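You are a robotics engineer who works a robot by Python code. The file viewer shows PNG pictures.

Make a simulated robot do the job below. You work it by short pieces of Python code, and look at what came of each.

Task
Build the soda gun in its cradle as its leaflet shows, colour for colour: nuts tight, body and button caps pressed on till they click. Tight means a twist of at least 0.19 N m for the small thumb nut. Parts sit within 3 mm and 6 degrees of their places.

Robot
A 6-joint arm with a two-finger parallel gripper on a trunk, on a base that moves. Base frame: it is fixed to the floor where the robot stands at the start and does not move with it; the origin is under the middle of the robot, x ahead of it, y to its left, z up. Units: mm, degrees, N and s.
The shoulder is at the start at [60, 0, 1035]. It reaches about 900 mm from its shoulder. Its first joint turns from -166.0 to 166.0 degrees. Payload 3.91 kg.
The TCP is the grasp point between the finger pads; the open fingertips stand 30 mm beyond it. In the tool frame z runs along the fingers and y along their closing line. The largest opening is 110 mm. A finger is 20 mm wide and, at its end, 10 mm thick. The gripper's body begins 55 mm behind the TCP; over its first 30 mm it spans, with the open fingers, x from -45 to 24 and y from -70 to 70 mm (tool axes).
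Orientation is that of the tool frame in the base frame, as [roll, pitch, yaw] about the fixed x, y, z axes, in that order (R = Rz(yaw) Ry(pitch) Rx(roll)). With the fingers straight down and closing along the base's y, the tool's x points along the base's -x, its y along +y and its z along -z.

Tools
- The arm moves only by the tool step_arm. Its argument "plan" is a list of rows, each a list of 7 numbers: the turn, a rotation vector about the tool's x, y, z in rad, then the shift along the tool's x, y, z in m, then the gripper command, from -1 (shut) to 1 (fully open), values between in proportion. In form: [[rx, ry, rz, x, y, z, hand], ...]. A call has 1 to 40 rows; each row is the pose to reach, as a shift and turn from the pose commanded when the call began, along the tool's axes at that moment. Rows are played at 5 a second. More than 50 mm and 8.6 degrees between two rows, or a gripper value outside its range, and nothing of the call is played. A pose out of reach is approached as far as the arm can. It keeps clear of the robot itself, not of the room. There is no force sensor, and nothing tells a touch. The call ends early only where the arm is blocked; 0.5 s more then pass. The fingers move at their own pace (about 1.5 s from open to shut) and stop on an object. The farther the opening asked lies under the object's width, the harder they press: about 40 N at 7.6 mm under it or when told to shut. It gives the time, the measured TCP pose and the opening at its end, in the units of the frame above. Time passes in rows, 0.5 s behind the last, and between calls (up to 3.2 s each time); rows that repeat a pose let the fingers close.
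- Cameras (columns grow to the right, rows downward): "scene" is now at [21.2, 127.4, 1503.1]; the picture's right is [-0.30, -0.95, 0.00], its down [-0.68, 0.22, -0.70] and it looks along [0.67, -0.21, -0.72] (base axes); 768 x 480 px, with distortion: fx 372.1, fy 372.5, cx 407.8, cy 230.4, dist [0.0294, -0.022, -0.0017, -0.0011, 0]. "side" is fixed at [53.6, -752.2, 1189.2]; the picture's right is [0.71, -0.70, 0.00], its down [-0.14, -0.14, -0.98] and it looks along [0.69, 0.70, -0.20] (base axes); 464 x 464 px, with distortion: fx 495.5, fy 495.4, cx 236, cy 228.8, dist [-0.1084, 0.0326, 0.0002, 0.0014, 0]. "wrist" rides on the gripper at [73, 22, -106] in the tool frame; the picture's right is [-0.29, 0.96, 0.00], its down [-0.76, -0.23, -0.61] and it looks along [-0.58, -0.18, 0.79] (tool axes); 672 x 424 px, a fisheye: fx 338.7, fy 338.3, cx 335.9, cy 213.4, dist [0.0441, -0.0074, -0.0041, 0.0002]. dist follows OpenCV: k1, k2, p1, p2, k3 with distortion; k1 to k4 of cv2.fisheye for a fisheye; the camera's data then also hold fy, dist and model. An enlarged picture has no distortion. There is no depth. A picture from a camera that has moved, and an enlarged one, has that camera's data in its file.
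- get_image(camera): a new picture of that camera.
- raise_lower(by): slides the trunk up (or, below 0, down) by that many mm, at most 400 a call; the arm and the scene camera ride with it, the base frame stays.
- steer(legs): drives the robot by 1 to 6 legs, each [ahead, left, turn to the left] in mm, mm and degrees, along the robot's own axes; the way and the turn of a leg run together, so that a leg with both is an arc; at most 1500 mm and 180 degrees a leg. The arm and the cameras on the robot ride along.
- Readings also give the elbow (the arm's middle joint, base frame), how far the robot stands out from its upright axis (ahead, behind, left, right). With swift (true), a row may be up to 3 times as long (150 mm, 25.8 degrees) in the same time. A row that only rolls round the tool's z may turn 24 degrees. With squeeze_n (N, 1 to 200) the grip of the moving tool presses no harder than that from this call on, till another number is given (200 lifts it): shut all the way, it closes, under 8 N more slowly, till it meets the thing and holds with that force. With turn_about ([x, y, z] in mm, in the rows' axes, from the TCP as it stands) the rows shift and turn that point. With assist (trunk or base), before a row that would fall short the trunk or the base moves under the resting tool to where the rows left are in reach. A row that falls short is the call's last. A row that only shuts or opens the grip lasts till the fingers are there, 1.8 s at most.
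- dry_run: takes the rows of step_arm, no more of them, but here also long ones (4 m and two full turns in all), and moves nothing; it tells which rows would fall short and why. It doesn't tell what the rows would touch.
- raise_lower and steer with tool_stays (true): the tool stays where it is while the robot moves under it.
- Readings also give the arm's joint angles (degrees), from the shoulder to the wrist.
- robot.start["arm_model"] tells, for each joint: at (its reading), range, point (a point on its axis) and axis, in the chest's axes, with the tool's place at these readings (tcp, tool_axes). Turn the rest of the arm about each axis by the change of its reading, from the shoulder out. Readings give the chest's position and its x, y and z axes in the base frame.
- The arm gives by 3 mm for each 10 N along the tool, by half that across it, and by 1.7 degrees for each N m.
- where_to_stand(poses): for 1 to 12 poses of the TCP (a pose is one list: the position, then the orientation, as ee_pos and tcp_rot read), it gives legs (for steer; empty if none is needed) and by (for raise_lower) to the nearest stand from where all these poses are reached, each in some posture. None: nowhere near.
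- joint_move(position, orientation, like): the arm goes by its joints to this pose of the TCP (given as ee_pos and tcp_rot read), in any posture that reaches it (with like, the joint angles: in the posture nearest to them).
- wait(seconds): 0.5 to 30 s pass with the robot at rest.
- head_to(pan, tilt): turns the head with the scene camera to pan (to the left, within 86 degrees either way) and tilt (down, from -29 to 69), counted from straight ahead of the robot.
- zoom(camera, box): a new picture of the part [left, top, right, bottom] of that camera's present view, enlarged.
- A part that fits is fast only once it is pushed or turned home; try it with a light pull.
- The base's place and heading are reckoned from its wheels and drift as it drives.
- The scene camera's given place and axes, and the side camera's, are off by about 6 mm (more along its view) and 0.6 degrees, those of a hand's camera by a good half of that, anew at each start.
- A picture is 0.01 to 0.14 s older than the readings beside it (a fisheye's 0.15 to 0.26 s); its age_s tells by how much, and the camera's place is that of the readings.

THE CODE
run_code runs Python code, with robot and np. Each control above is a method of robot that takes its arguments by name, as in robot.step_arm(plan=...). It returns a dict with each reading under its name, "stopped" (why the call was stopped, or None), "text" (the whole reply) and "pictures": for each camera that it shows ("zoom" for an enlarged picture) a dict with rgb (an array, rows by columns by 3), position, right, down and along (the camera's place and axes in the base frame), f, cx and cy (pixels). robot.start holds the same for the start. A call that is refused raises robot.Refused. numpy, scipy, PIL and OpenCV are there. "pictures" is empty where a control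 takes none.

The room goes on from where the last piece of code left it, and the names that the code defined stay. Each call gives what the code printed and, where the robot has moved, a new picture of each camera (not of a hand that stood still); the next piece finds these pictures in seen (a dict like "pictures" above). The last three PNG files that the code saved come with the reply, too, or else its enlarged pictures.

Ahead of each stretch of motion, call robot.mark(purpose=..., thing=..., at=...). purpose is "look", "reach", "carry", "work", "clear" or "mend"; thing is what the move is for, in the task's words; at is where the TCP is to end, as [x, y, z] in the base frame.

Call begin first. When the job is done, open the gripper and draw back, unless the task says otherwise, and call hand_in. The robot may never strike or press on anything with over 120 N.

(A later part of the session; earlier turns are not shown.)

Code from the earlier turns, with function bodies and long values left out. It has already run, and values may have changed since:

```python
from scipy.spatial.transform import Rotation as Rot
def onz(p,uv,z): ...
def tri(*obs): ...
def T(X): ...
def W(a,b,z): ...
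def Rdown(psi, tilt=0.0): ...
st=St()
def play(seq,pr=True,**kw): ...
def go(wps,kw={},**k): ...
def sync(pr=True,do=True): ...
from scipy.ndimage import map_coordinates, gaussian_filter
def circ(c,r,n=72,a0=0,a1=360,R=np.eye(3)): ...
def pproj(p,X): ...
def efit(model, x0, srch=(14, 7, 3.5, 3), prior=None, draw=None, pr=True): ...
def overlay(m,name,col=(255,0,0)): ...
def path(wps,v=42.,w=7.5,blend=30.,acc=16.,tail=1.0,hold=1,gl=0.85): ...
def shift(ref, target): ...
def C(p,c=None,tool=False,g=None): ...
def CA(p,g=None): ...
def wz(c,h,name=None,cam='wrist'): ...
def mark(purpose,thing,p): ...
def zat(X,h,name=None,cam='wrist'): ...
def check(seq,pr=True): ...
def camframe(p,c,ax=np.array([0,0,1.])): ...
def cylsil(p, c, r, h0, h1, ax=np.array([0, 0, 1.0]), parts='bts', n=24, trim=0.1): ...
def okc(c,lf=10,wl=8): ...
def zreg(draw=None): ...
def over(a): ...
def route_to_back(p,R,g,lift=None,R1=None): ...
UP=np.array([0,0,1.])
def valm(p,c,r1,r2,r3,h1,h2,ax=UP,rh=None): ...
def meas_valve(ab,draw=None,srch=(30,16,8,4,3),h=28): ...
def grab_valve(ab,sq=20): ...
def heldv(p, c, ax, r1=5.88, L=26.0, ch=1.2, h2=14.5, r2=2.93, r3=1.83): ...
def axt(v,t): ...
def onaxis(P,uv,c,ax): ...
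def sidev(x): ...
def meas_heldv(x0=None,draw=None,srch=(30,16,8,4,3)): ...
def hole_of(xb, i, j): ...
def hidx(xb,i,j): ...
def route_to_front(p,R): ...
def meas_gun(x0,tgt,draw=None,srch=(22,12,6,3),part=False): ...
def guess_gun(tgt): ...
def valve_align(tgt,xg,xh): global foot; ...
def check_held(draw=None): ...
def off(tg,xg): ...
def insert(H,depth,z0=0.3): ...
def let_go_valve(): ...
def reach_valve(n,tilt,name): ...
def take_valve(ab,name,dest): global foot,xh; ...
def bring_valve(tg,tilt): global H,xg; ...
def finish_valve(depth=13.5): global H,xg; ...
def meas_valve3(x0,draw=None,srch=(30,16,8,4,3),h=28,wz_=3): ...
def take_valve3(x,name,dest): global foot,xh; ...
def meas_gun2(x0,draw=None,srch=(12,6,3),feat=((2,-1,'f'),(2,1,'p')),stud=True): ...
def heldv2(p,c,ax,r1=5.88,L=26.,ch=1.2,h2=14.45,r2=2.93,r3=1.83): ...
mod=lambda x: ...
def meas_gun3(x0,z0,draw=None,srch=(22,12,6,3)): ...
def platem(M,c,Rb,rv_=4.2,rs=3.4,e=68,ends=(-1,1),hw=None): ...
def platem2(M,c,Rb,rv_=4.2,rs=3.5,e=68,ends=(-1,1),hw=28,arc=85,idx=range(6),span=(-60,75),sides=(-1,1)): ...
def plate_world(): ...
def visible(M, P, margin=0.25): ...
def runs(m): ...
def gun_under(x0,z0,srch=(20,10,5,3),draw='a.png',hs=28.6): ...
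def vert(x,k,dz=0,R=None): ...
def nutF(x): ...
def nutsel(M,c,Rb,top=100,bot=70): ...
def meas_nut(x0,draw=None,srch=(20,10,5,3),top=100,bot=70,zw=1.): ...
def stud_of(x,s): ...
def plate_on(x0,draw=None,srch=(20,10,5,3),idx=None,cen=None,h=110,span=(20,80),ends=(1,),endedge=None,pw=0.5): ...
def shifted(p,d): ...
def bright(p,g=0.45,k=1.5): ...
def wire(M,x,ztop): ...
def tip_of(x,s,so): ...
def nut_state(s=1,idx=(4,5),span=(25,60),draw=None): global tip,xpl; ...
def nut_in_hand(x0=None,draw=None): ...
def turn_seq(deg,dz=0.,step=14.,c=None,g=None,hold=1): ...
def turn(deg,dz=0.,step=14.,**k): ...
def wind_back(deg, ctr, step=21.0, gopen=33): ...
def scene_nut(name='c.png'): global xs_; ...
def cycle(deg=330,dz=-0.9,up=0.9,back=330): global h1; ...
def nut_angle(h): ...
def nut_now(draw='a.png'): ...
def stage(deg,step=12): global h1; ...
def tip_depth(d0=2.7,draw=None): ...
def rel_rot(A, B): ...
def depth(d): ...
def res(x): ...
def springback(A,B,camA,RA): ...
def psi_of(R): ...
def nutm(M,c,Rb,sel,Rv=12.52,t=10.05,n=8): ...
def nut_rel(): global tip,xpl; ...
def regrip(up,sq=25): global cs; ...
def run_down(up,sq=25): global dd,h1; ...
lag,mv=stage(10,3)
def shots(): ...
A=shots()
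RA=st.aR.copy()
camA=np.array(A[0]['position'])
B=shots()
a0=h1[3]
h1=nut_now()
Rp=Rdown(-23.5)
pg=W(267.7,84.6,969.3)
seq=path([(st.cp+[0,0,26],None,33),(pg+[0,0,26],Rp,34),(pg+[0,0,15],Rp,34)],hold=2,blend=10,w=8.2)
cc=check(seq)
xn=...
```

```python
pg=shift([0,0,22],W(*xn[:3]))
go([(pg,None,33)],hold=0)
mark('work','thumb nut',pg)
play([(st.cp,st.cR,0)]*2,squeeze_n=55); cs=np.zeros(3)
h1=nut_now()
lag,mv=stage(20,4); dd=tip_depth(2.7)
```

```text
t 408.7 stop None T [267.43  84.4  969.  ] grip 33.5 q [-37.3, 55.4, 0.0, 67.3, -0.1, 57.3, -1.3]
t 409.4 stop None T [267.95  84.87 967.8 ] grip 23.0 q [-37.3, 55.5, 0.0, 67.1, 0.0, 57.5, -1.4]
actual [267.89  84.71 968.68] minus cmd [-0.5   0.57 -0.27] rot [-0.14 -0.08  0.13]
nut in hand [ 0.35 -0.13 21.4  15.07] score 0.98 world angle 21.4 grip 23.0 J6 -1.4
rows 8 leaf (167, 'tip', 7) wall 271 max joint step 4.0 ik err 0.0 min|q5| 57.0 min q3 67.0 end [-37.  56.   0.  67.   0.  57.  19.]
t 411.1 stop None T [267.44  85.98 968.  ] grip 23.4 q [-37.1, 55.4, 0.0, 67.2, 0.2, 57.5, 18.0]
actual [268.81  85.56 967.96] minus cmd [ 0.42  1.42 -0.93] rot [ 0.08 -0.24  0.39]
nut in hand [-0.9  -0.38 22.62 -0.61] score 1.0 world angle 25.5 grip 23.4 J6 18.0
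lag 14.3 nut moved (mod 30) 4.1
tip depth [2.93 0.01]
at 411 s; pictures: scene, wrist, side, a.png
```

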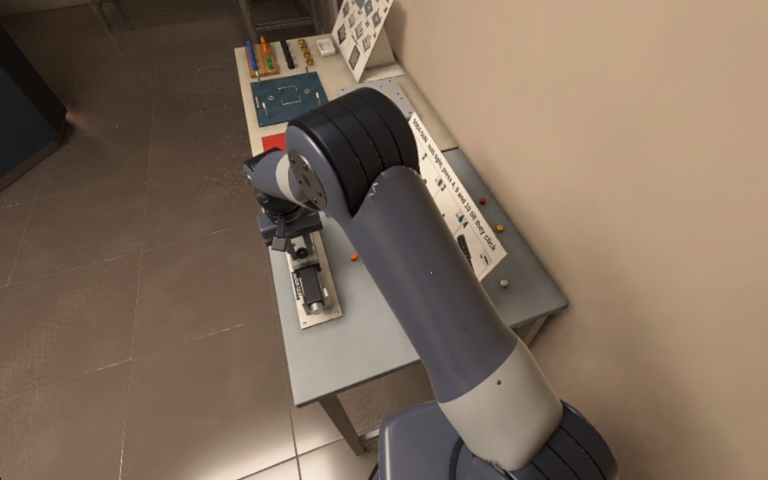

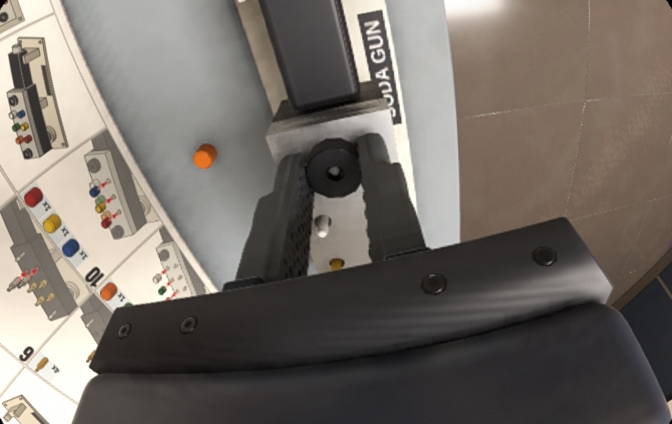

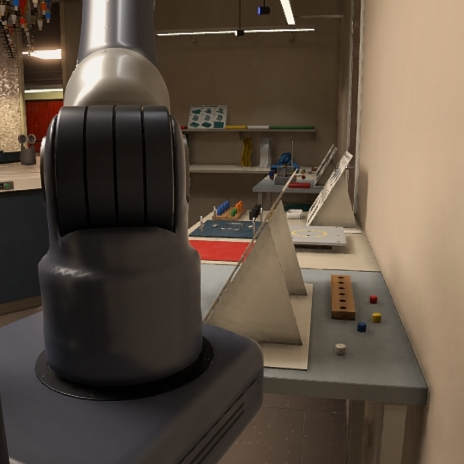

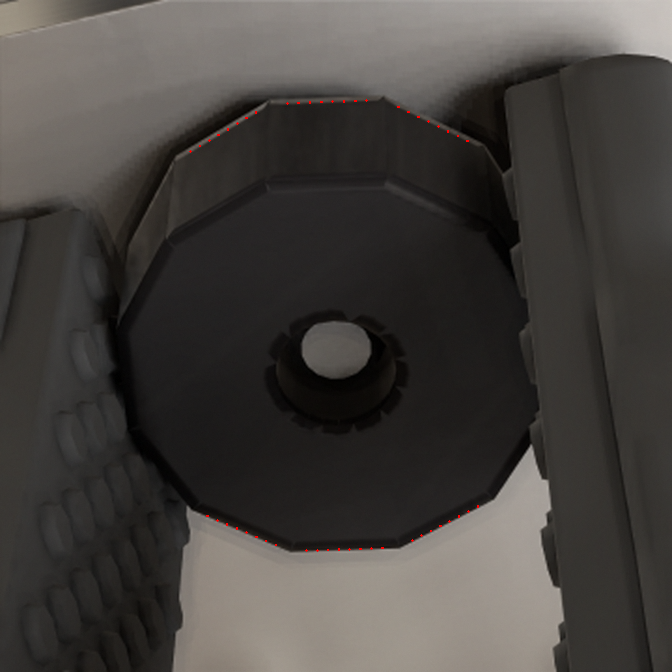

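```python
def shots():
    return [CA(wz(c_,h_)) for c_,h_ in (([50,130],50),([400,60],40),([110,200],55),([80,290],45),([205,155],40),([600,90],60))]
A=shots(); RA=st.aR.copy(); camA=np.array(A[0]['position']); w0=nut_angle(h1)
play([(st.cp,st.cR,33)]*2); sync(do=False)
B=shots(); springback(A,B,camA,RA); a0=h1[3]; h1=nut_now(); print('nut turned in the hand by',(h1[3]-a0+15)%30-15); dd=tip_depth(2.7)
```

```text
t 411.9 stop None T [267.72  85.92 967.6 ] grip 32.6 q [-37.2, 55.4, 0.0, 67.3, -0.1, 57.2, 18.5]
actual [268.26  85.   966.5 ] minus cmd [-0.13  0.85 -2.39] rot [-0.08 -0.1   0.12]
60 [2.04 4.58]
44 [ 4.32 -3.47]
60 [4.36 3.15]
60 [6.07 2.83]
53 [4.46 2.09]
23 [5.63 2.93]
camera turned (tool axes) [ 0.21 -0.19  0.23] shift [-0.73  0.21 -0.97] 0.03558545141164646
actual [268.26  85.   966.5 ] minus cmd [-0.13  0.85 -2.39] rot [-0.08 -0.1   0.12]
nut in hand [-0.91 -0.25 21.71 -0.8 ] score 1.0 world angle 25.6 grip 32.6 J6 18.5
nut turned in the hand by -0.19592727975532043
tip depth [2.92 0.02]
at 412 s; pictures: scene, wrist, side, a.png
```

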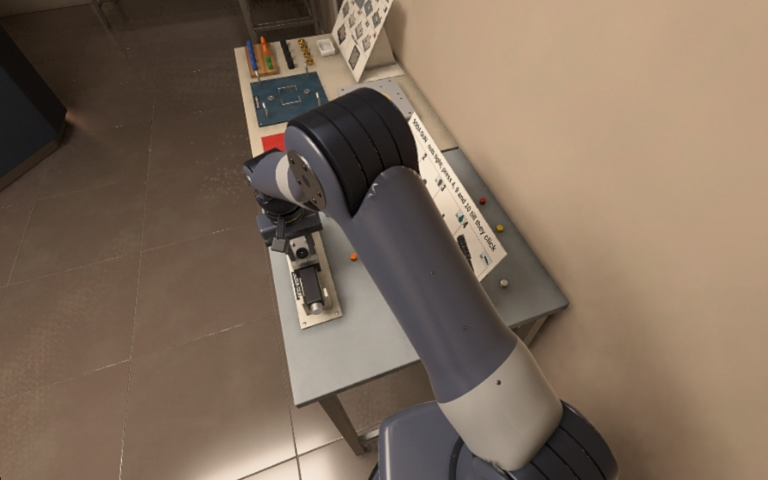

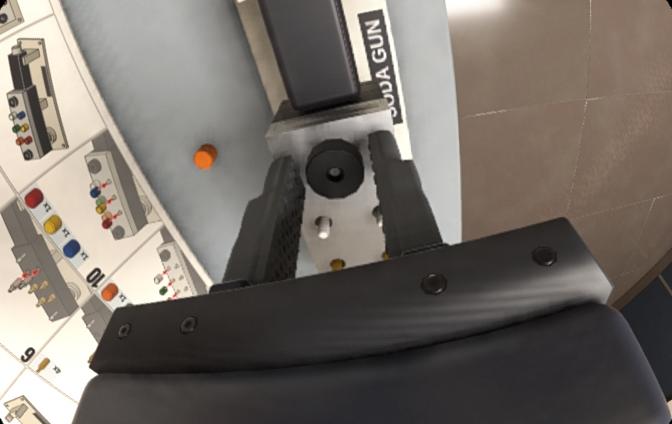

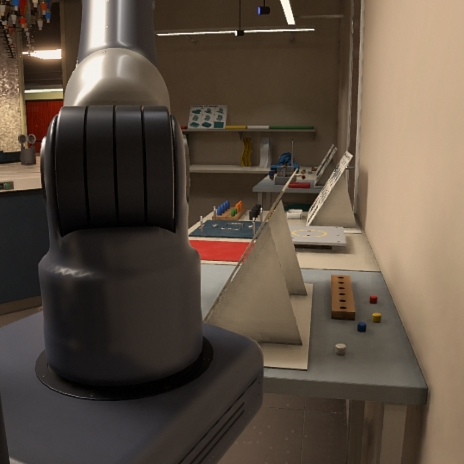

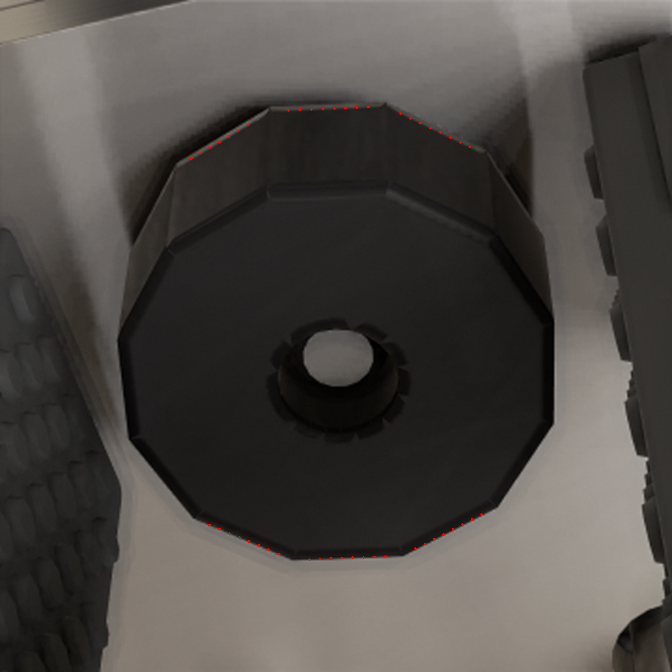

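```python
R1=st.cR@Rot.from_rotvec([0,0,-15.8],degrees=True).as_matrix()
go([(st.cp+[0,0,0.5],R1,33)],hold=0)
play([(st.cp,st.cR,0)]*2,squeeze_n=55); cs=np.zeros(3)
h1=nut_now()
lag,mv=stage(10.5,2.6)
```

```text
t 413.5 stop None T [268.39  86.01 968.9 ] grip 32.6 q [-37.1, 55.5, 0.0, 67.0, 0.2, 57.6, 2.8]
t 414.5 stop None T [268.31  85.23 969.7 ] grip 22.7 q [-37.1, 55.6, 0.0, 66.8, 0.2, 57.7, 2.4]
actual [269.56  85.81 969.36] minus cmd [ 1.17  1.67 -0.03] rot [ 0.04 -0.33  0.27]
nut in hand [ 1.24 -0.13 21.78 15.  ] score 0.89 world angle 25.4 grip 22.7 J6 2.4
rows 8 leaf (167, 'tip', 7) wall 271 max joint step 2.1 ik err 0.0 min|q5| 57.0 min q3 67.0 end [-37.  56.   0.  67.   0.  57.  13.]
t 416.2 stop None T [268.64  85.46 969.7 ] grip 23.5 q [-37.2, 55.4, 0.0, 67.0, -0.1, 57.4, 12.7]
actual [268.58  85.62 968.77] minus cmd [ 0.19  1.48 -0.6 ] rot [-0.05  0.12  0.76]
nut in hand [ 0.75 -0.38 23.1   5.82] score 1.0 world angle 26.3 grip 23.5 J6 12.7
lag -9.2 nut moved (mod 30) 0.8
at 416 s; pictures: scene, wrist, side, a.png
```

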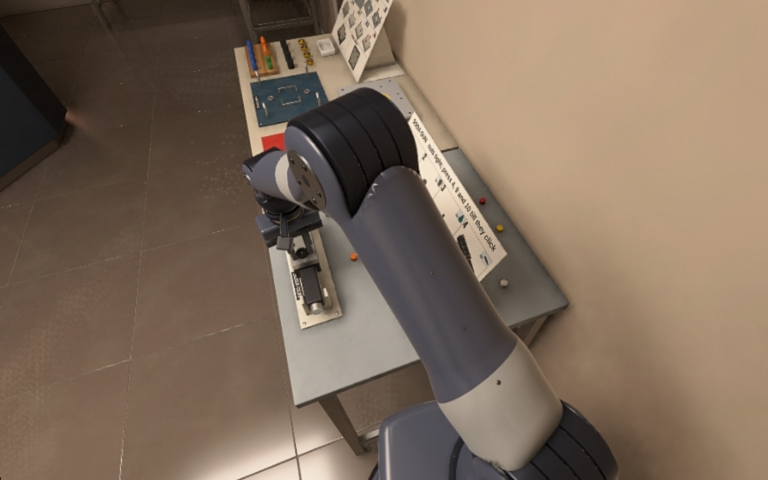

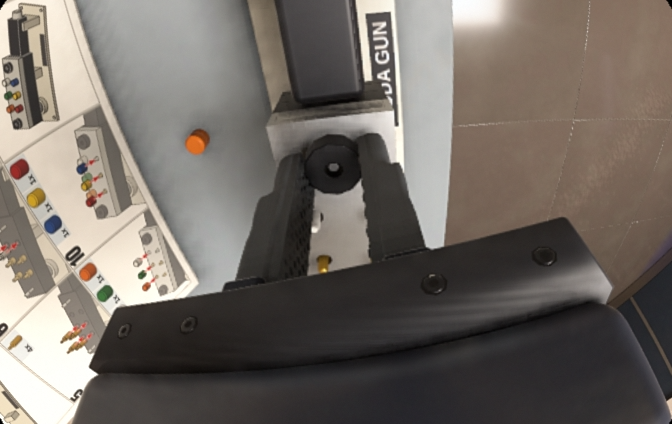

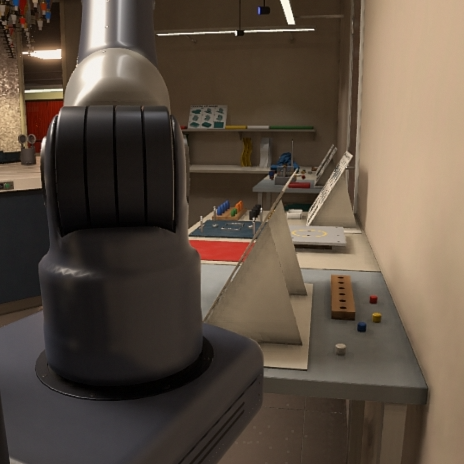

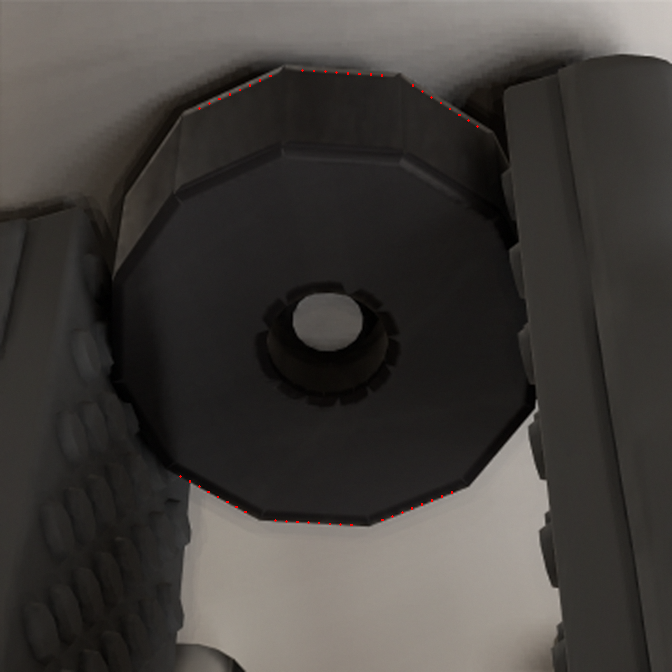

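```python
def shots():
    return [CA(wz(c_,h_)) for c_,h_ in (([50,130],50),([385,50],40),([110,200],55),([80,290],45),([197,140],40),([600,90],60))]
A=shots(); RA=st.aR.copy(); camA=np.array(A[0]['position']); w0=nut_angle(h1)
mark('clear','thumb nut',st.cp+[0,0,30])
play([(st.cp,st.cR,33)]*2); sync(do=False)
B=shots(); springback(A,B,camA,RA); a0=h1[3]; h1=nut_now(); dl=(h1[3]-a0+15)%30-15; print('nut turned in the hand by',dl)
if dl<-0.4:
    Rp=Rdown(0,0); pgC=W(289,194,873); pre=pgC+[0,0,30]
    seq=path([(st.cp+[0,0,26],None,33),(W(286,180,992),Rp,26),(pre+[0,0,30],Rp,25),(pre,Rp,25)],hold=2,blend=12); cc=check(seq)
    print([T(s[0]).round() for s in seq])
    if okc(cc):
        mark('reach','orange cap',pgC); play(seq); sync(do=False)
        z=zat(W(289,194,847),30,'a.png'); z=zat(W(289,194,847),10,'c.png',cam='scene')
```

```text
t 417.0 stop None T [268.31  85.23 969.8 ] grip 32.5 q [-37.2, 55.5, 0.0, 67.0, -0.2, 57.5, 13.3]
actual [269.26  84.92 968.04] minus cmd [ 0.86  0.77 -1.33] rot [-0.14  0.08  0.21]
60 [ 9.19 10.18]
38 [-4.86  1.33]
60 [9.59 9.38]
60 [13.44  6.46]
59 [ 5.99 11.88]
30 [ 1.02 -0.31]
camera turned (tool axes) [-0.03  0.05  0.56] shift [-0.58  0.57  0.37] 0.023833920248666596
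actual [269.26  84.92 968.04] minus cmd [ 0.86  0.77 -1.33] rot [-0.14  0.08  0.21]
nut in hand [ 0.48 -0.67 23.21  5.31] score 1.0 world angle 26.3 grip 32.5 J6 13.3
nut turned in the hand by -0.5011598472933656
rows 12 leaf (28, 'tip', 11) wall 271 max joint step 4.3 ik err 0.0 min|q5| 49.0 min q3 67.0 end [-26.  61.   0.  70.   0.  49.  11.]
[array([268.,  84., 977.]), array([269.,  90., 993.]), array([276., 124., 994.]), array([283., 164., 993.]), array([287., 185., 969.]), array([289., 193., 938.]), array([289., 194., 917.]), array([289., 194., 908.]), array([289., 194., 904.]), array([289., 194., 903.]), array([289., 194., 903.]), array([289., 194., 903.])]
t 419.5 stop None T [289.93 196.5  902.7 ] grip 25.4 q [-25.5, 61.3, 0.0, 69.6, -0.1, 49.3, 10.5]
actual [289.79 195.15 902.79] minus cmd [ 0.79  1.15 -0.21] rot [-0.09 -0.19  0.09]
at 420 s; pictures: scene, wrist, side, a.png, c.png
```

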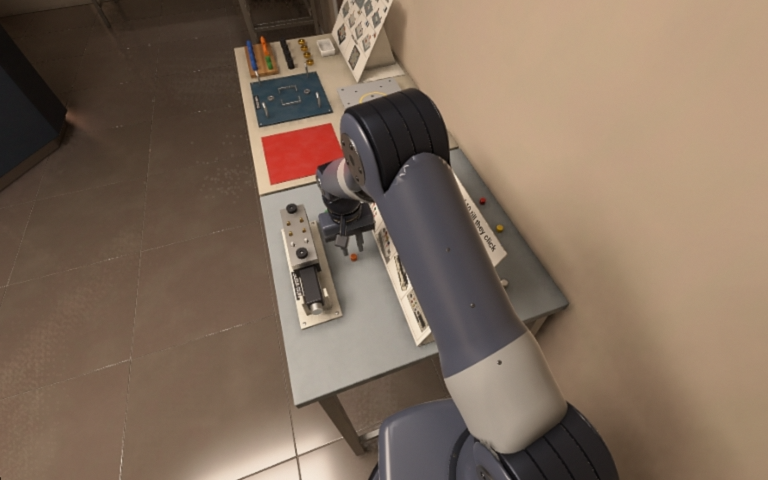

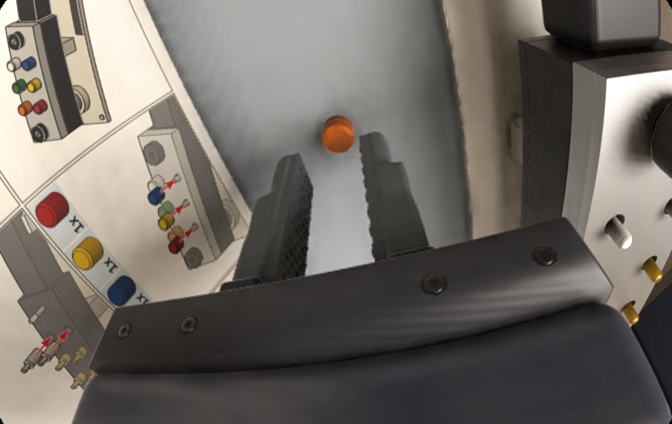

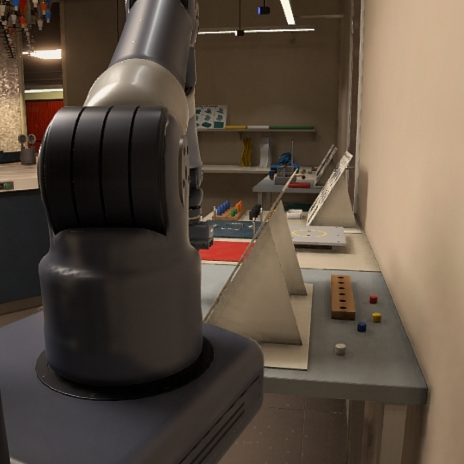

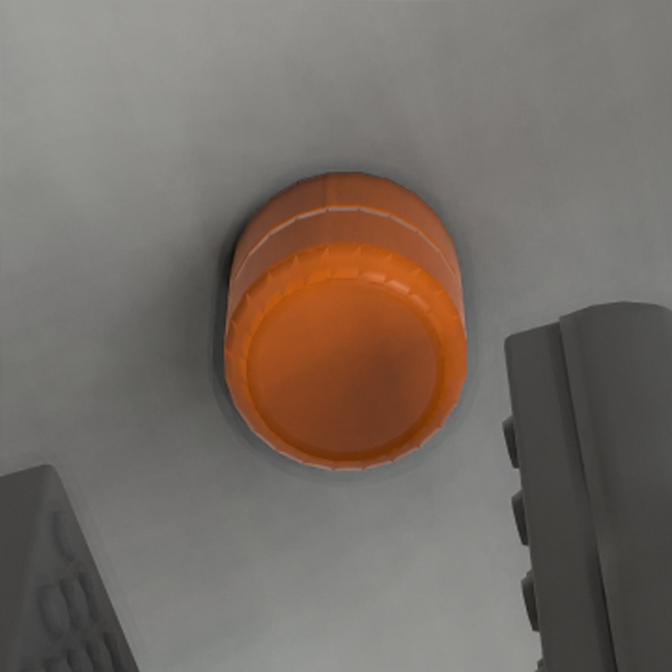

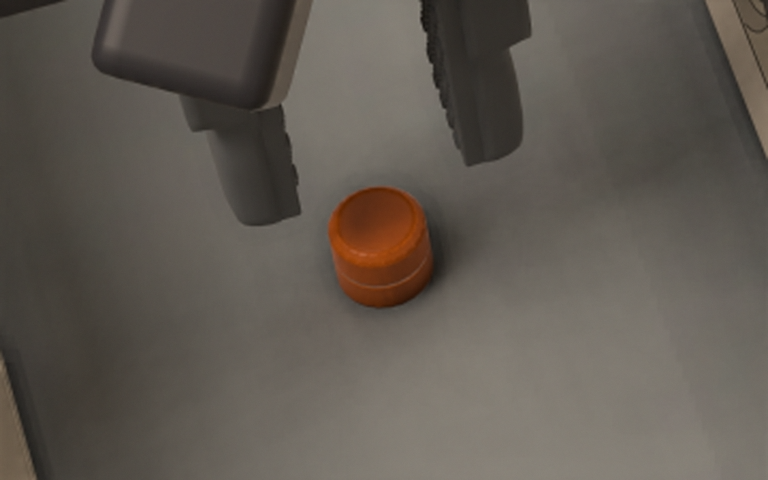

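```python
CAP=[7.95,12.45]
def capm(M,c,ax=UP,r=None,h=None,parts='bts',n=24):
    # c: centre of the cap's foot
    return cylsil(M,c,r or CAP[0],0.2,h or CAP[1],ax=ax,parts=parts,n=n,trim=.2)
def meas_cap(x0,draw=None,srch=(30,16,8,4,3),parts='bts',zw=1.,h=30):
    M=CA(zat(W(x0[0],x0[1],x0[2]+6),h))
    return efit(lambda x:capm(M,W(*x),parts=parts),x0[:3],srch=srch,draw=draw,prior=lambda x:[(x[2]-x0[2])*zw])
M=CA(zat(W(289,194,845),30))
x=efit(lambda x:capm(M,W(x[0],x[1],838),r=x[2],h=x[3]),[290,194,7.95,12.4],srch=(30,16,8,4,3),draw='a.png')
xc=meas_cap([x[0],x[1],838],'b.png')
```

```text
fit [291.34 194.16   8.3    6.34] med res 0.45 n 72 / 72
fit [288.65 193.39 844.08] med res 0.53 n 50 / 73
at 420 s; pictures: a.png, b.png
```

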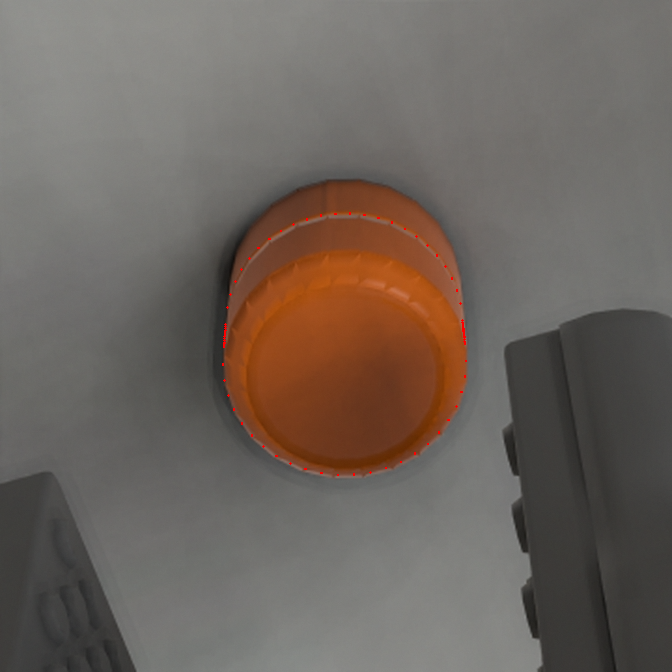

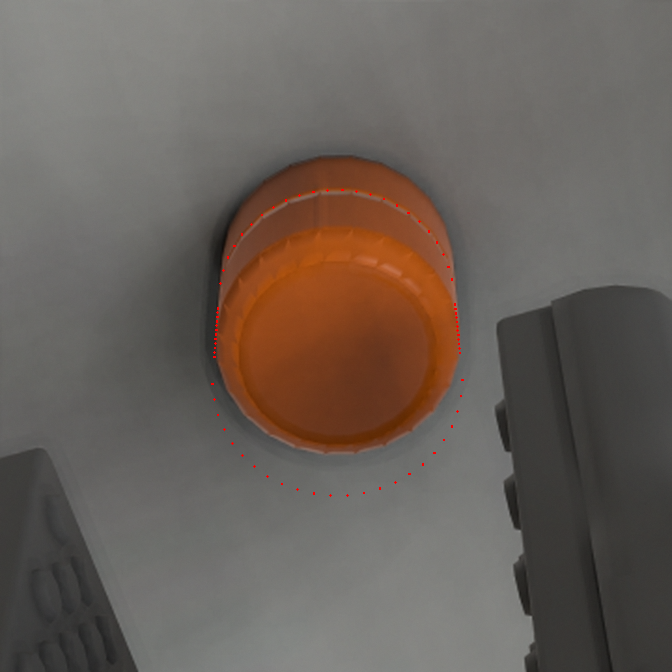

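```python
def meas_cap(x0,draw=None,srch=(30,16,8,4),zw=1.,h=30,parts='bts'):
    M=CA(zat(W(x0[0],x0[1],x0[2]+6),h))
    x=efit(lambda x:capm(M,W(x[0],x[1],x0[2]),parts='t'),x0[:2],srch=srch,pr=False)
    return efit(lambda x:capm(M,W(*x),parts=parts),np.r_[x,x0[2]],srch=(7,4,3),draw=draw,prior=lambda x:[(x[2]-x0[2])*zw])
xc=meas_cap([289,194,838],'b.png')
M=CA(zat(W(289,194,845),30))
x=efit(lambda x:capm(M,W(x[0],x[1],838),r=x[2],h=x[3]),[xc[0],xc[1],7.95,12.4],srch=(6,4,3),draw='a.png')
```

```text
fit [288.44 193.3  838.52] med res 0.65 n 73 / 73
fit [288.74 193.37   8.03  12.02] med res 0.38 n 72 / 72
at 420 s; pictures: b.png, a.png
```

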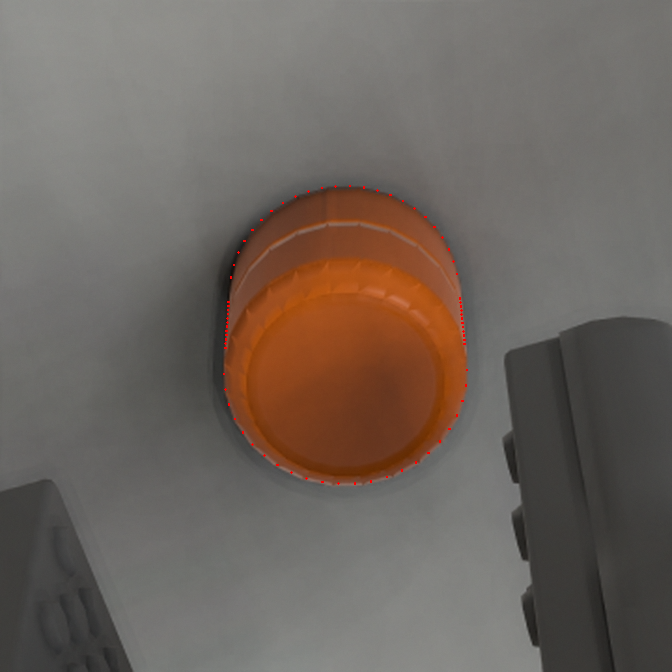

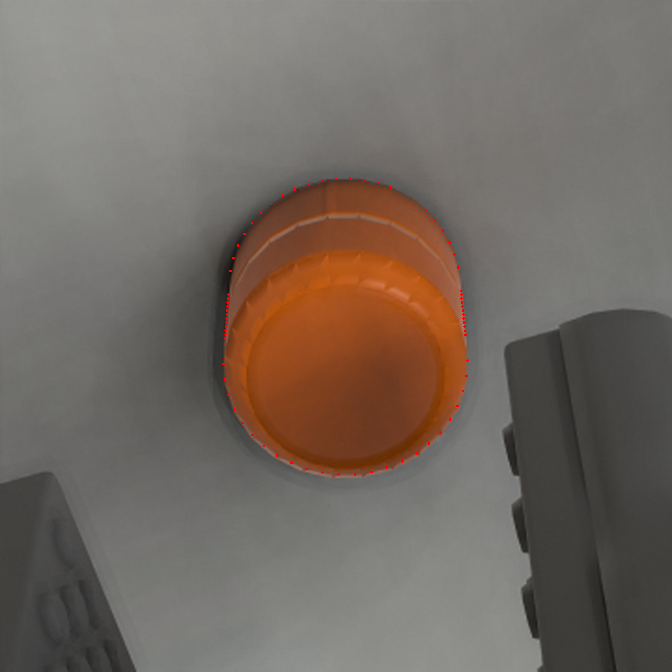

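```python
CAP=[8.0,12.0]
def cap_in_hand(x0=None,draw=None,srch=(24,14,8,4,3)):
    # foot centre and tilt in the tool frame
    x0=np.r_[st.capc,0,0] if x0 is None else x0; up=st.capz
    Mt=C(zat(st.ap+st.aR@(x0[:3]+up*6),30),tool=True)
    def m(x,parts='bt'):
        ax=axt(up,x[3:5]); c=x[:3]; F,d=camframe(Mt,c,ax); o=[]
        if 'b' in parts: o.append((Mt,circ(c+ax*.2,CAP[0],24,-45,70,F),0))
        if 't' in parts: o.append((Mt,circ(c+ax*CAP[1],CAP[0],30,118,225,F),0))
        return o
    y=efit(lambda y:m(np.r_[x0[:3]+[y[0],y[1],0],x0[3:]],'t'),[0,0],srch=srch,pr=False,prior=lambda y:[(y[1]+x0[1])*6])
    x1=np.r_[x0[:3]+[y[0],y[1],0],x0[3:]]
    x=efit(m,x1,srch=(8,4,3),draw=draw,prior=lambda x:[x[3]*3,(x[4]-x0[4])*1.5,(x[1]+.13)*4,(x[2]-x0[2])*1.0])
    return x
def grab_cap(xc,name,dest,zf=35.,sq=55):
    up=st.cR.T@UP; ref=np.array([0,0,zf-6.])-up*6       # the cap's middle on the pads' centre line
    pg=shift(ref,W(*xc)); go([(pg+[0,0,12],None,24),(pg,None,23)],hold=1,blend=5); sync(do=False)
    x2=meas_cap(xc,'b.png',parts='bt'); c=st.aR.T@(W(*x2)-st.ap); d=c-ref; print('off in tool',d)
    if abs(d[0])>3 or abs(d[1])>2.2 or abs(d[2])>3: print('NOT CLOSED'); return False
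    mv=abs(d[1])>0.6; p=st.cp+st.cR[:,1]*d[1]*mv*0.9
    st.capz=st.aR.T@UP; st.capc=c*[1,0,1]
    play([(p,st.cR,23)]*int(mv)+[(p,st.cR,0)],squeeze_n=sq); mark('carry',name,dest); return True
xPl=np.array([335.5,84.8,931.8,179.4])
def stem_tip(x,i,j): return hole_of(x,i,j)+[0,0,8.3]
xc=meas_cap(xc,None); tg=(0,1)
if grab_cap(xc,'orange cap',hole_of(xPl,*tg)+[0,0,37]):
    Rp=Rdown(0,0); hov=stem_tip(xPl,*tg)+[0,0,22]-Rp@st.capc
    seq=path([(st.cp+[0,0,70],None,None),(W(305,178,1003),Rp,None),(hov+[0,0,8],Rp,None),(hov,Rp,None)],hold=2,blend=14); cc=check(seq)
    print([T(s[0]).round() for s in seq])
    if okc(cc):
        play(seq); sync(do=False); hc=cap_in_hand(draw='a.png')
        xpl,M=plate_on(xPl,'b.png',idx=(2,3),span=(-30,25),ends=(),cen=-5,h=100)
        Zs=zat(stem_tip(xpl,*tg)+[0,0,14],14,'c.png',cam='scene')
```

```text
fit [288.52 193.32 838.51] med res 0.36 n 73 / 73
t 420.8 stop None T [287.79 193.24 873.7 ] grip 23.4 q [-25.6, 64.5, 0.0, 69.1, 0.4, 46.4, 10.2]
actual [288.73 193.89 873.29] minus cmd [ 0.88  1.78 -0.43] rot [ 0.21 -0.18  0.07]
fit [288.73 194.62 836.02] med res 0.68 n 49 / 49
off in tool [-0.12 -0.87  2.27]
t 421.5 stop None T [287.47 195.32 872.4 ] grip 14.9 q [-25.5, 64.6, 0.0, 69.2, 0.4, 46.3, 10.1]
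rows 13 leaf (37, 'tip', 0) wall 271 max joint step 8.7 ik err 0.0 min|q5| 47.0 min q3 39.0 end [-33.  67.   0.  39.   0.  75.  18.]
[array([288., 193., 881.]), array([288., 193., 902.]), array([288., 193., 937.]), array([297., 185., 974.]), array([ 310.,  171., 1003.]), array([ 334.,  141., 1005.]), array([ 353.,  118., 1006.]), array([ 364.,  104., 1005.]), array([ 367.,  100., 1004.]), array([ 368.,   99., 1001.]), array([368.,  99., 999.]), array([368.,  99., 999.]), array([368.,  99., 999.])]
t 424.2 stop None T [368.19 101.9  998.1 ] grip 14.7 q [-32.5, 66.3, 0.0, 39.2, -0.1, 74.4, 17.4]
actual [367.18 101.44 998.68] minus cmd [-0.36  1.98 -0.69] rot [-0.11  0.03  0.06]
fit [-2.52  0.64 38.02 -0.   -0.07] med res 0.99 n 41 / 58
fit [334.43  84.78 931.95 179.45] med res 0.06 n 121 / 121
at 424 s; pictures: scene, wrist, side, a.png, b.png, c.png
```

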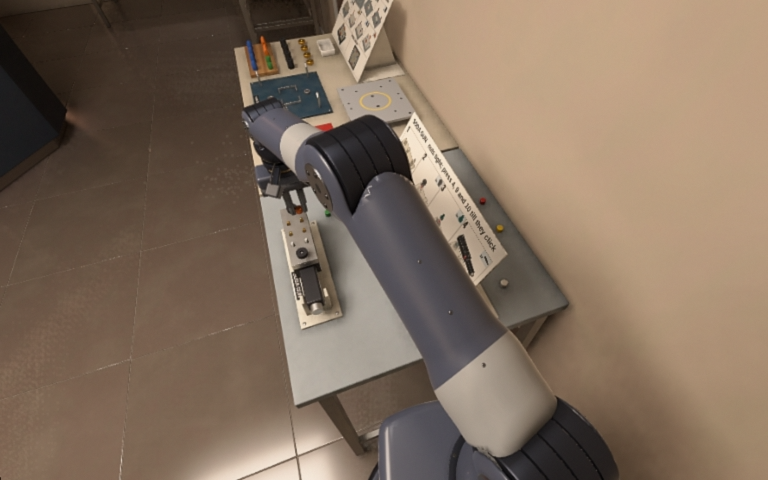

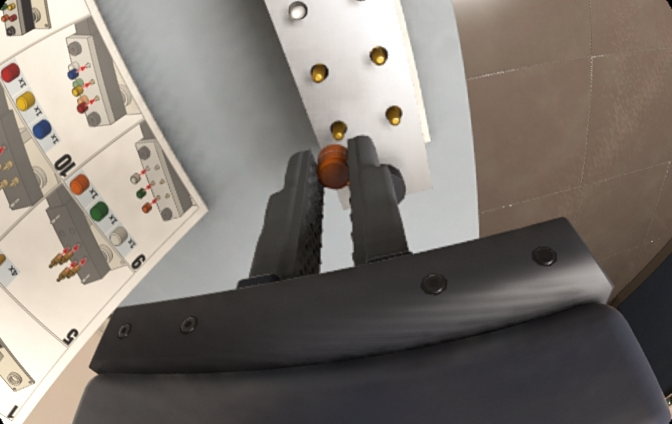

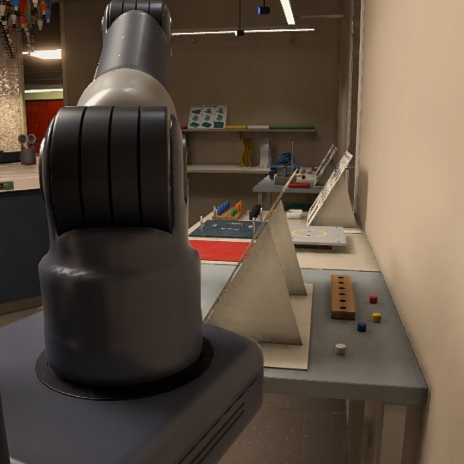

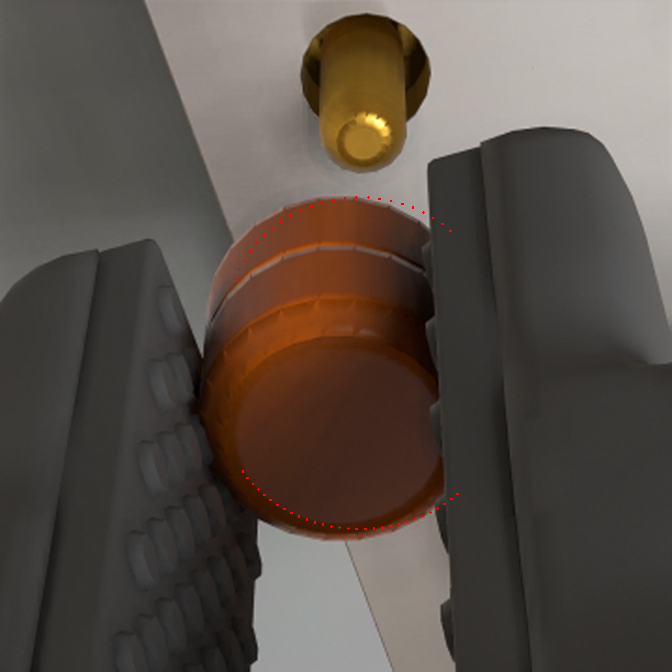

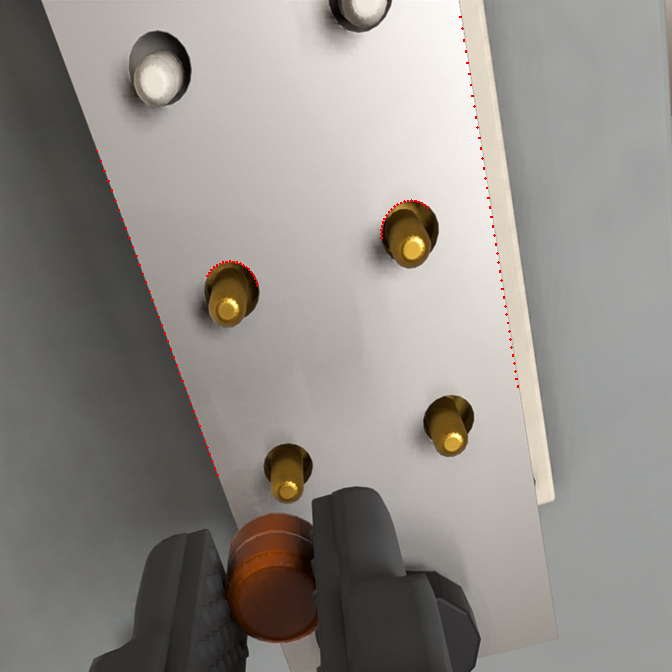

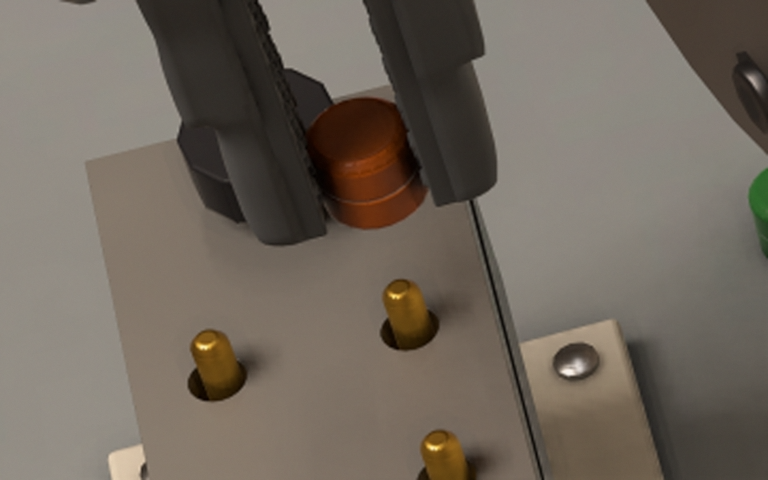

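```python
HUE={'orange':(190,85,25),'green':(40,130,50),'red':(170,30,30),'yellow':(210,170,30),'blue':(30,60,150)}
def capness(p,col):
    q=dict(p); q.pop('_g',None)
    if col not in HUE: return q
    a=gaussian_filter(p['rgb'].astype(float),(1,1,0))+6; n=a/a.sum(2,keepdims=True); g=np.array([.35,.333,.317])
    h=np.array(HUE[col],float); h=h/h.sum()-g; v=np.clip(((n-g)@h)/(h@h),0,0.5)/0.5
    q['rgb']=np.repeat((((v*12+3)**2))[...,None],3,2).astype(np.uint8); q['src']=p['rgb']; return q
def show(m,name):
    cache={}; mm=[]
    for p,P,pol in m:
        k=id(p['rgb'])
        if k not in cache: cache[k]=dict(p); cache[k]['rgb']=p.get('src',p['rgb'])
        mm.append((cache[k],P,pol))
    overlay(mm,name,col=(0,255,255))
def cap_arcs(Mt,c,ax,r=None,h=None,b=(-40,80),t=(125,222)):
    F,d=camframe(Mt,c,ax); r=r or CAP[0]; h=h or CAP[1]
    return [(Mt,circ(c+ax*.2,r,26,*b,F),0),(Mt,circ(c+ax*h,r,26,*t,F),0)]
def cap_in_hand(col,x0=None,draw=None,srch=(40,24,14,8,4,3),zw=.6):
    x0=np.r_[st.capc,0,0] if x0 is None else x0; up=st.capz
    Mt=capness(C(zat(st.ap+st.aR@(x0[:3]+up*6),30),tool=True),col)
    m=lambda x:cap_arcs(Mt,x[:3],axt(up,x[3:5]))
    x=efit(m,x0,srch=srch,prior=lambda x:[x[3]*4,(x[4]-x0[4])*3,(x[1]+.13)*3,(x[2]-x0[2])*zw])
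    if draw: show(m(x),draw)
    return x
hc=cap_in_hand('orange',np.r_[-1.5,0,36,0,0],draw='a.png')
# scene camera, tied to the plate's holes
Sc=CA(Zs); Sc['_g']=gaussian_filter(np.sqrt(Sc['rgb'].astype(float)+8)*16,(1.2,1.2,0))
H=hole_of(xpl,0,1); H2=hole_of(xpl,0,-1); u=pproj(Sc,H)[0]; k=np.linalg.norm(H-Sc['position'])/Sc['f']; d0=(u-[410,328])*k
ds=efit(lambda d:[(shifted(Sc,d),circ(h_,4.4,30,-100,100,camframe(Sc,h_)[0]),0) for h_ in(H,H2)],d0,srch=(5,3)); Sc=shifted(Sc,ds)
So=capness(Sc,'orange'); Mw=capness(CA(zat(st.ap+st.aR@(hc[:3]+st.capz*6),30)),'orange')
m=lambda x:cap_arcs(Mw,x[:3],UP,x[3],x[4])+cap_arcs(So,x[:3],UP,x[3],x[4],b=(-60,60),t=(135,225))
xj=efit(m,np.r_[st.ap+st.aR@hc[:3],8,12],srch=(14,8,4,3)); show(m(xj),'b.png'); print('joint, in tool',st.aR.T@(xj[:3]-st.ap))
Ms=CA(zat(H+[0,0,5],20,'c.png'))
```

```text
fit [-0.8  -0.16 34.92 -0.04 -0.04] med res 0.46 n 56 / 56
fit [1.13 0.93] med res 0.2 n 60 / 60
fit [673.81 133.18 961.7    8.14  12.13] med res 0.98 n 103 / 104
joint, in tool [-1.88 -0.44 36.98]
at 424 s; pictures: a.png, b.png, c.png
```

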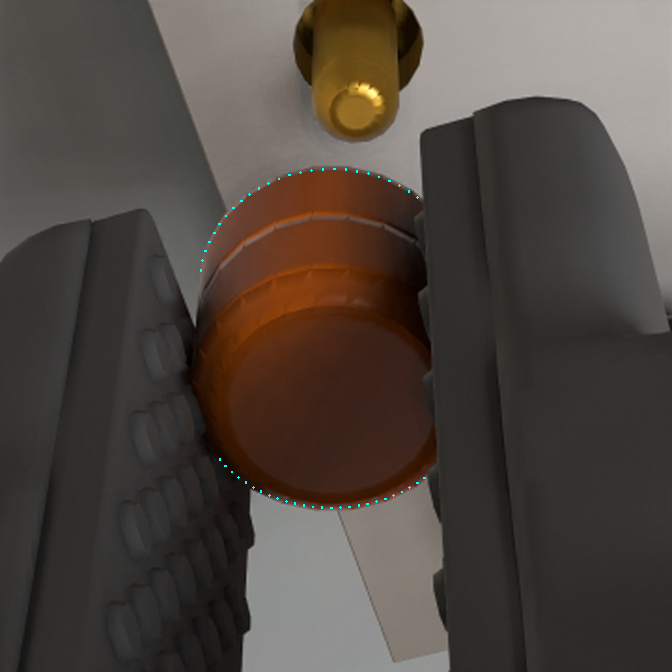

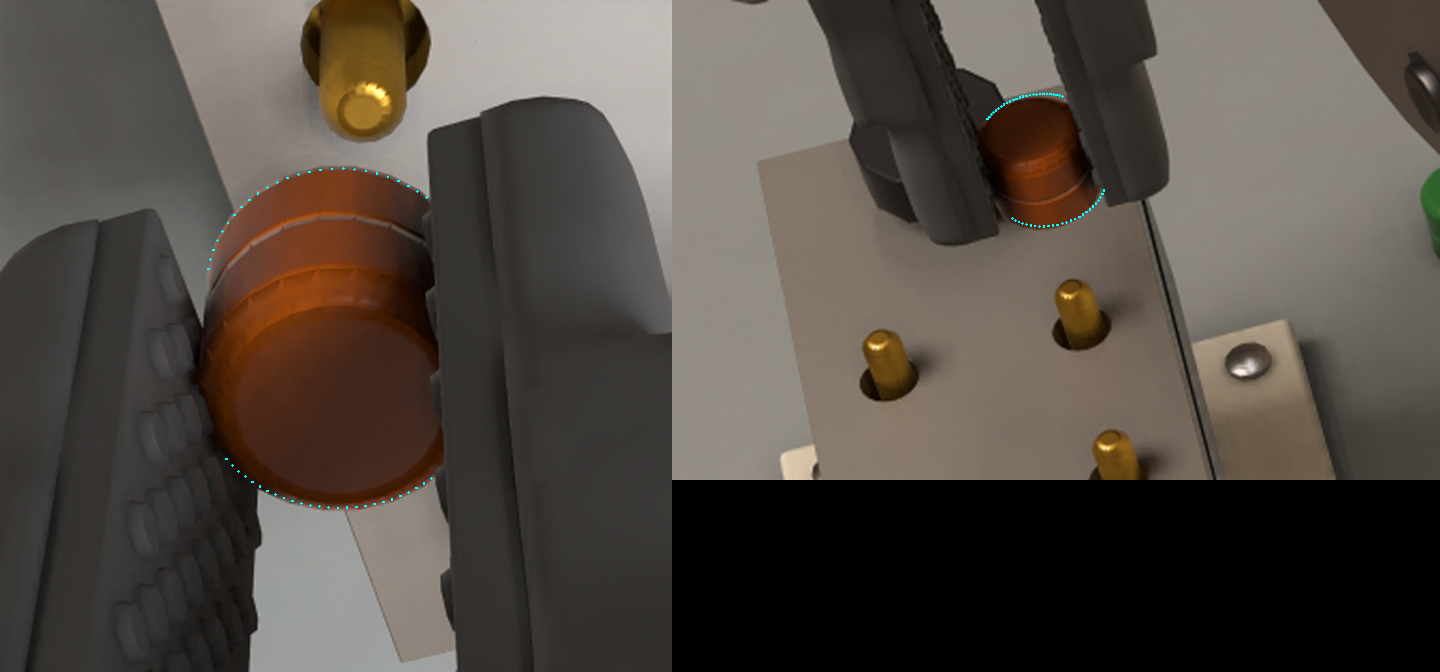

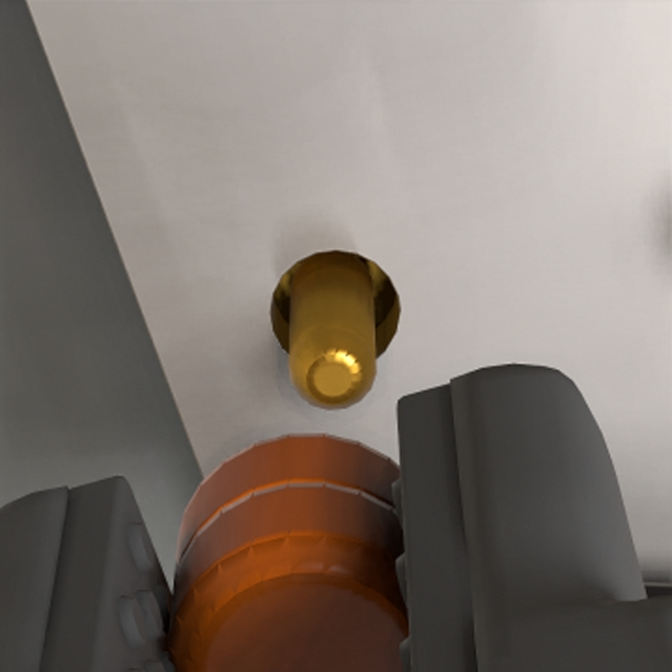

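```python
S0=CA(z); S0c=capness(S0,'orange'); X=onz(S0,[384,272],839); print(T(X))
for P_ in (S0c,S0):
    x=efit(lambda x:cylsil(P_,W(x[0],x[1],839),x[2],.2,x[3],n=30),[T(X)[0],T(X)[1],8,12],srch=(14,8,4,3) if P_ is S0c else (3,2)) if P_ is S0c else efit(lambda y:cylsil(P_,W(y[0],y[1],839),y[2],.2,y[3],n=30),x,srch=(3,2))
show(cylsil(S0,W(x[0],x[1],839),x[2],.2,x[3],n=30),'a.png')
Mw0=CA(zat(st.ap+st.aR@(hc[:3]+st.capz*6),30))
def arcs(M,c,r,hs,b):
    F,d=camframe(M,c); return [(M,circ(c+UP*.1,r,26,*b,F),0),(M,circ(c+UP*hs,r,26,*b,F),0)]
def m(x): 
    F,d=camframe(Mw0,x[:3]); return arcs(Mw0,x[:3],x[3],x[4],(-35,80))+arcs(Sc,x[:3],x[3],x[4],(-60,55))
xj2=efit(m,np.r_[xj[:3],8.05,5.9],srch=(5,3,2)); show(m(xj2),'b.png'); print('joint, in tool',st.aR.T@(xj2[:3]-st.ap))
X,e=tri((Ms,[331,378]),(Sc,[400,287])); print('stem tip',T(X)-T(H),e)
```

```text
[288.07 192.19 839.  ]
fit [288.85 192.55   7.98  12.09] med res 0.2 n 90 / 90
fit [288.78 192.52   7.91  11.79] med res 0.27 n 90 / 90
fit [673.77 133.15 961.69   8.19   6.18] med res 0.62 n 104 / 104
joint, in tool [-1.84 -0.45 36.99]
stem tip [1.24 0.54 8.38] [0.01, 0.01]
at 424 s; pictures: a.png, b.png
```

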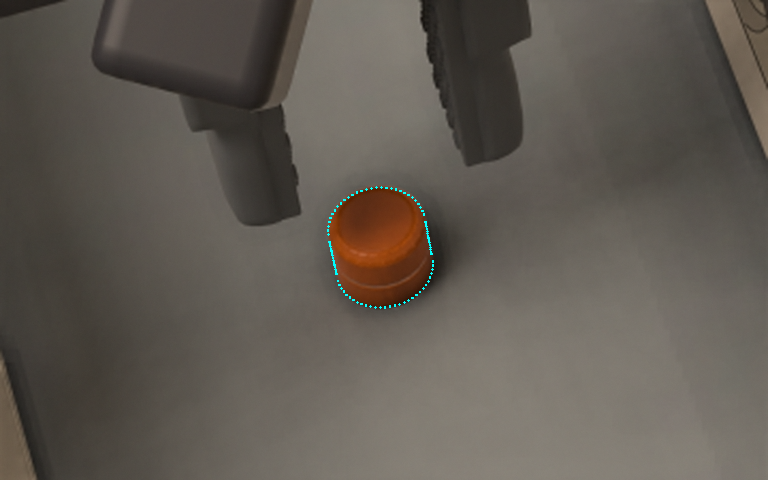

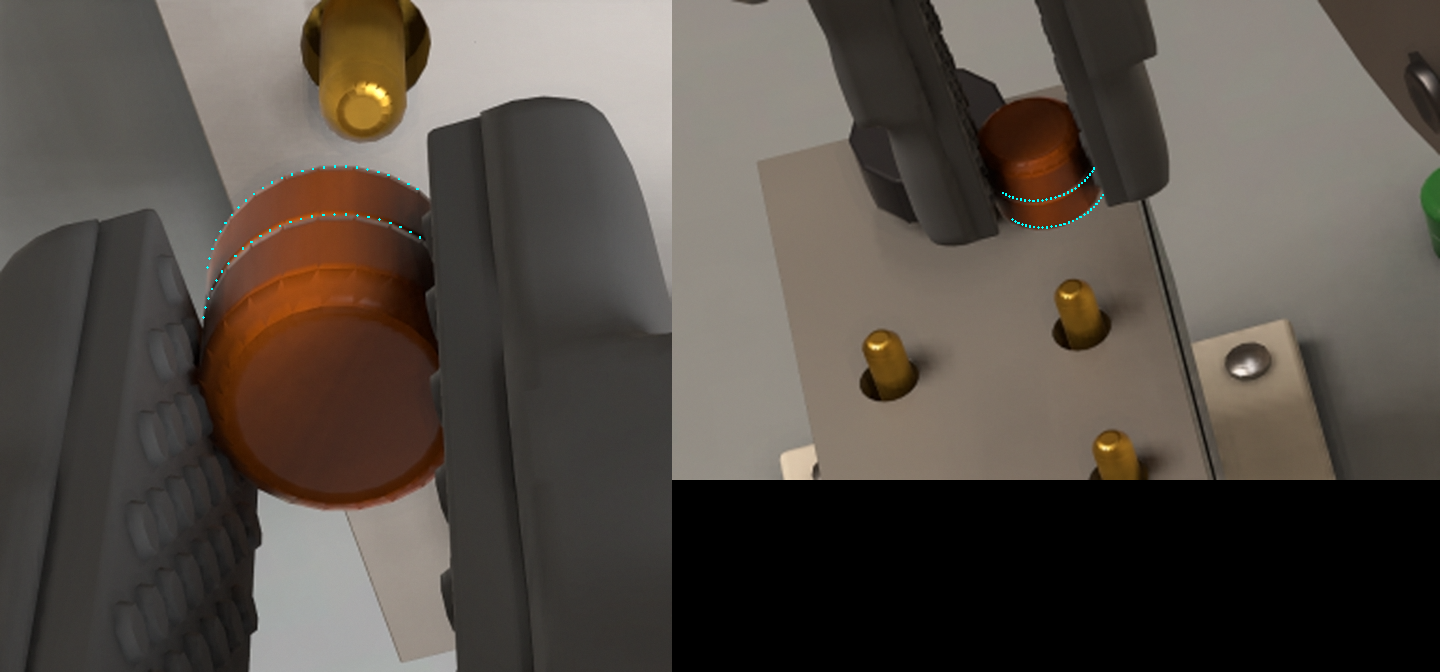

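```python
def m(x):
    ax=axt(UP,x[3:5]); c=x[:3]; o=cap_arcs(Mw,c,ax,7.98,12.0)+cap_arcs(So,c,ax,7.98,12.1,b=(-60,55),t=(135,225))
    return o
xj3=efit(m,np.r_[xj[:3],0,0],srch=(8,4,3,2)); show(m(xj3),'b.png'); print('joint, in tool',st.aR.T@(xj3[:3]-st.ap),'axis in tool',st.aR.T@axt(UP,xj3[3:5]))
```

```text
fit [673.03 132.91 962.18  -2.23   6.25] med res 0.85 n 91 / 104
joint, in tool [-1.09 -0.21 36.5 ] axis in tool [-0.11 -0.03 -0.99]
at 424 s; pictures: b.png
```

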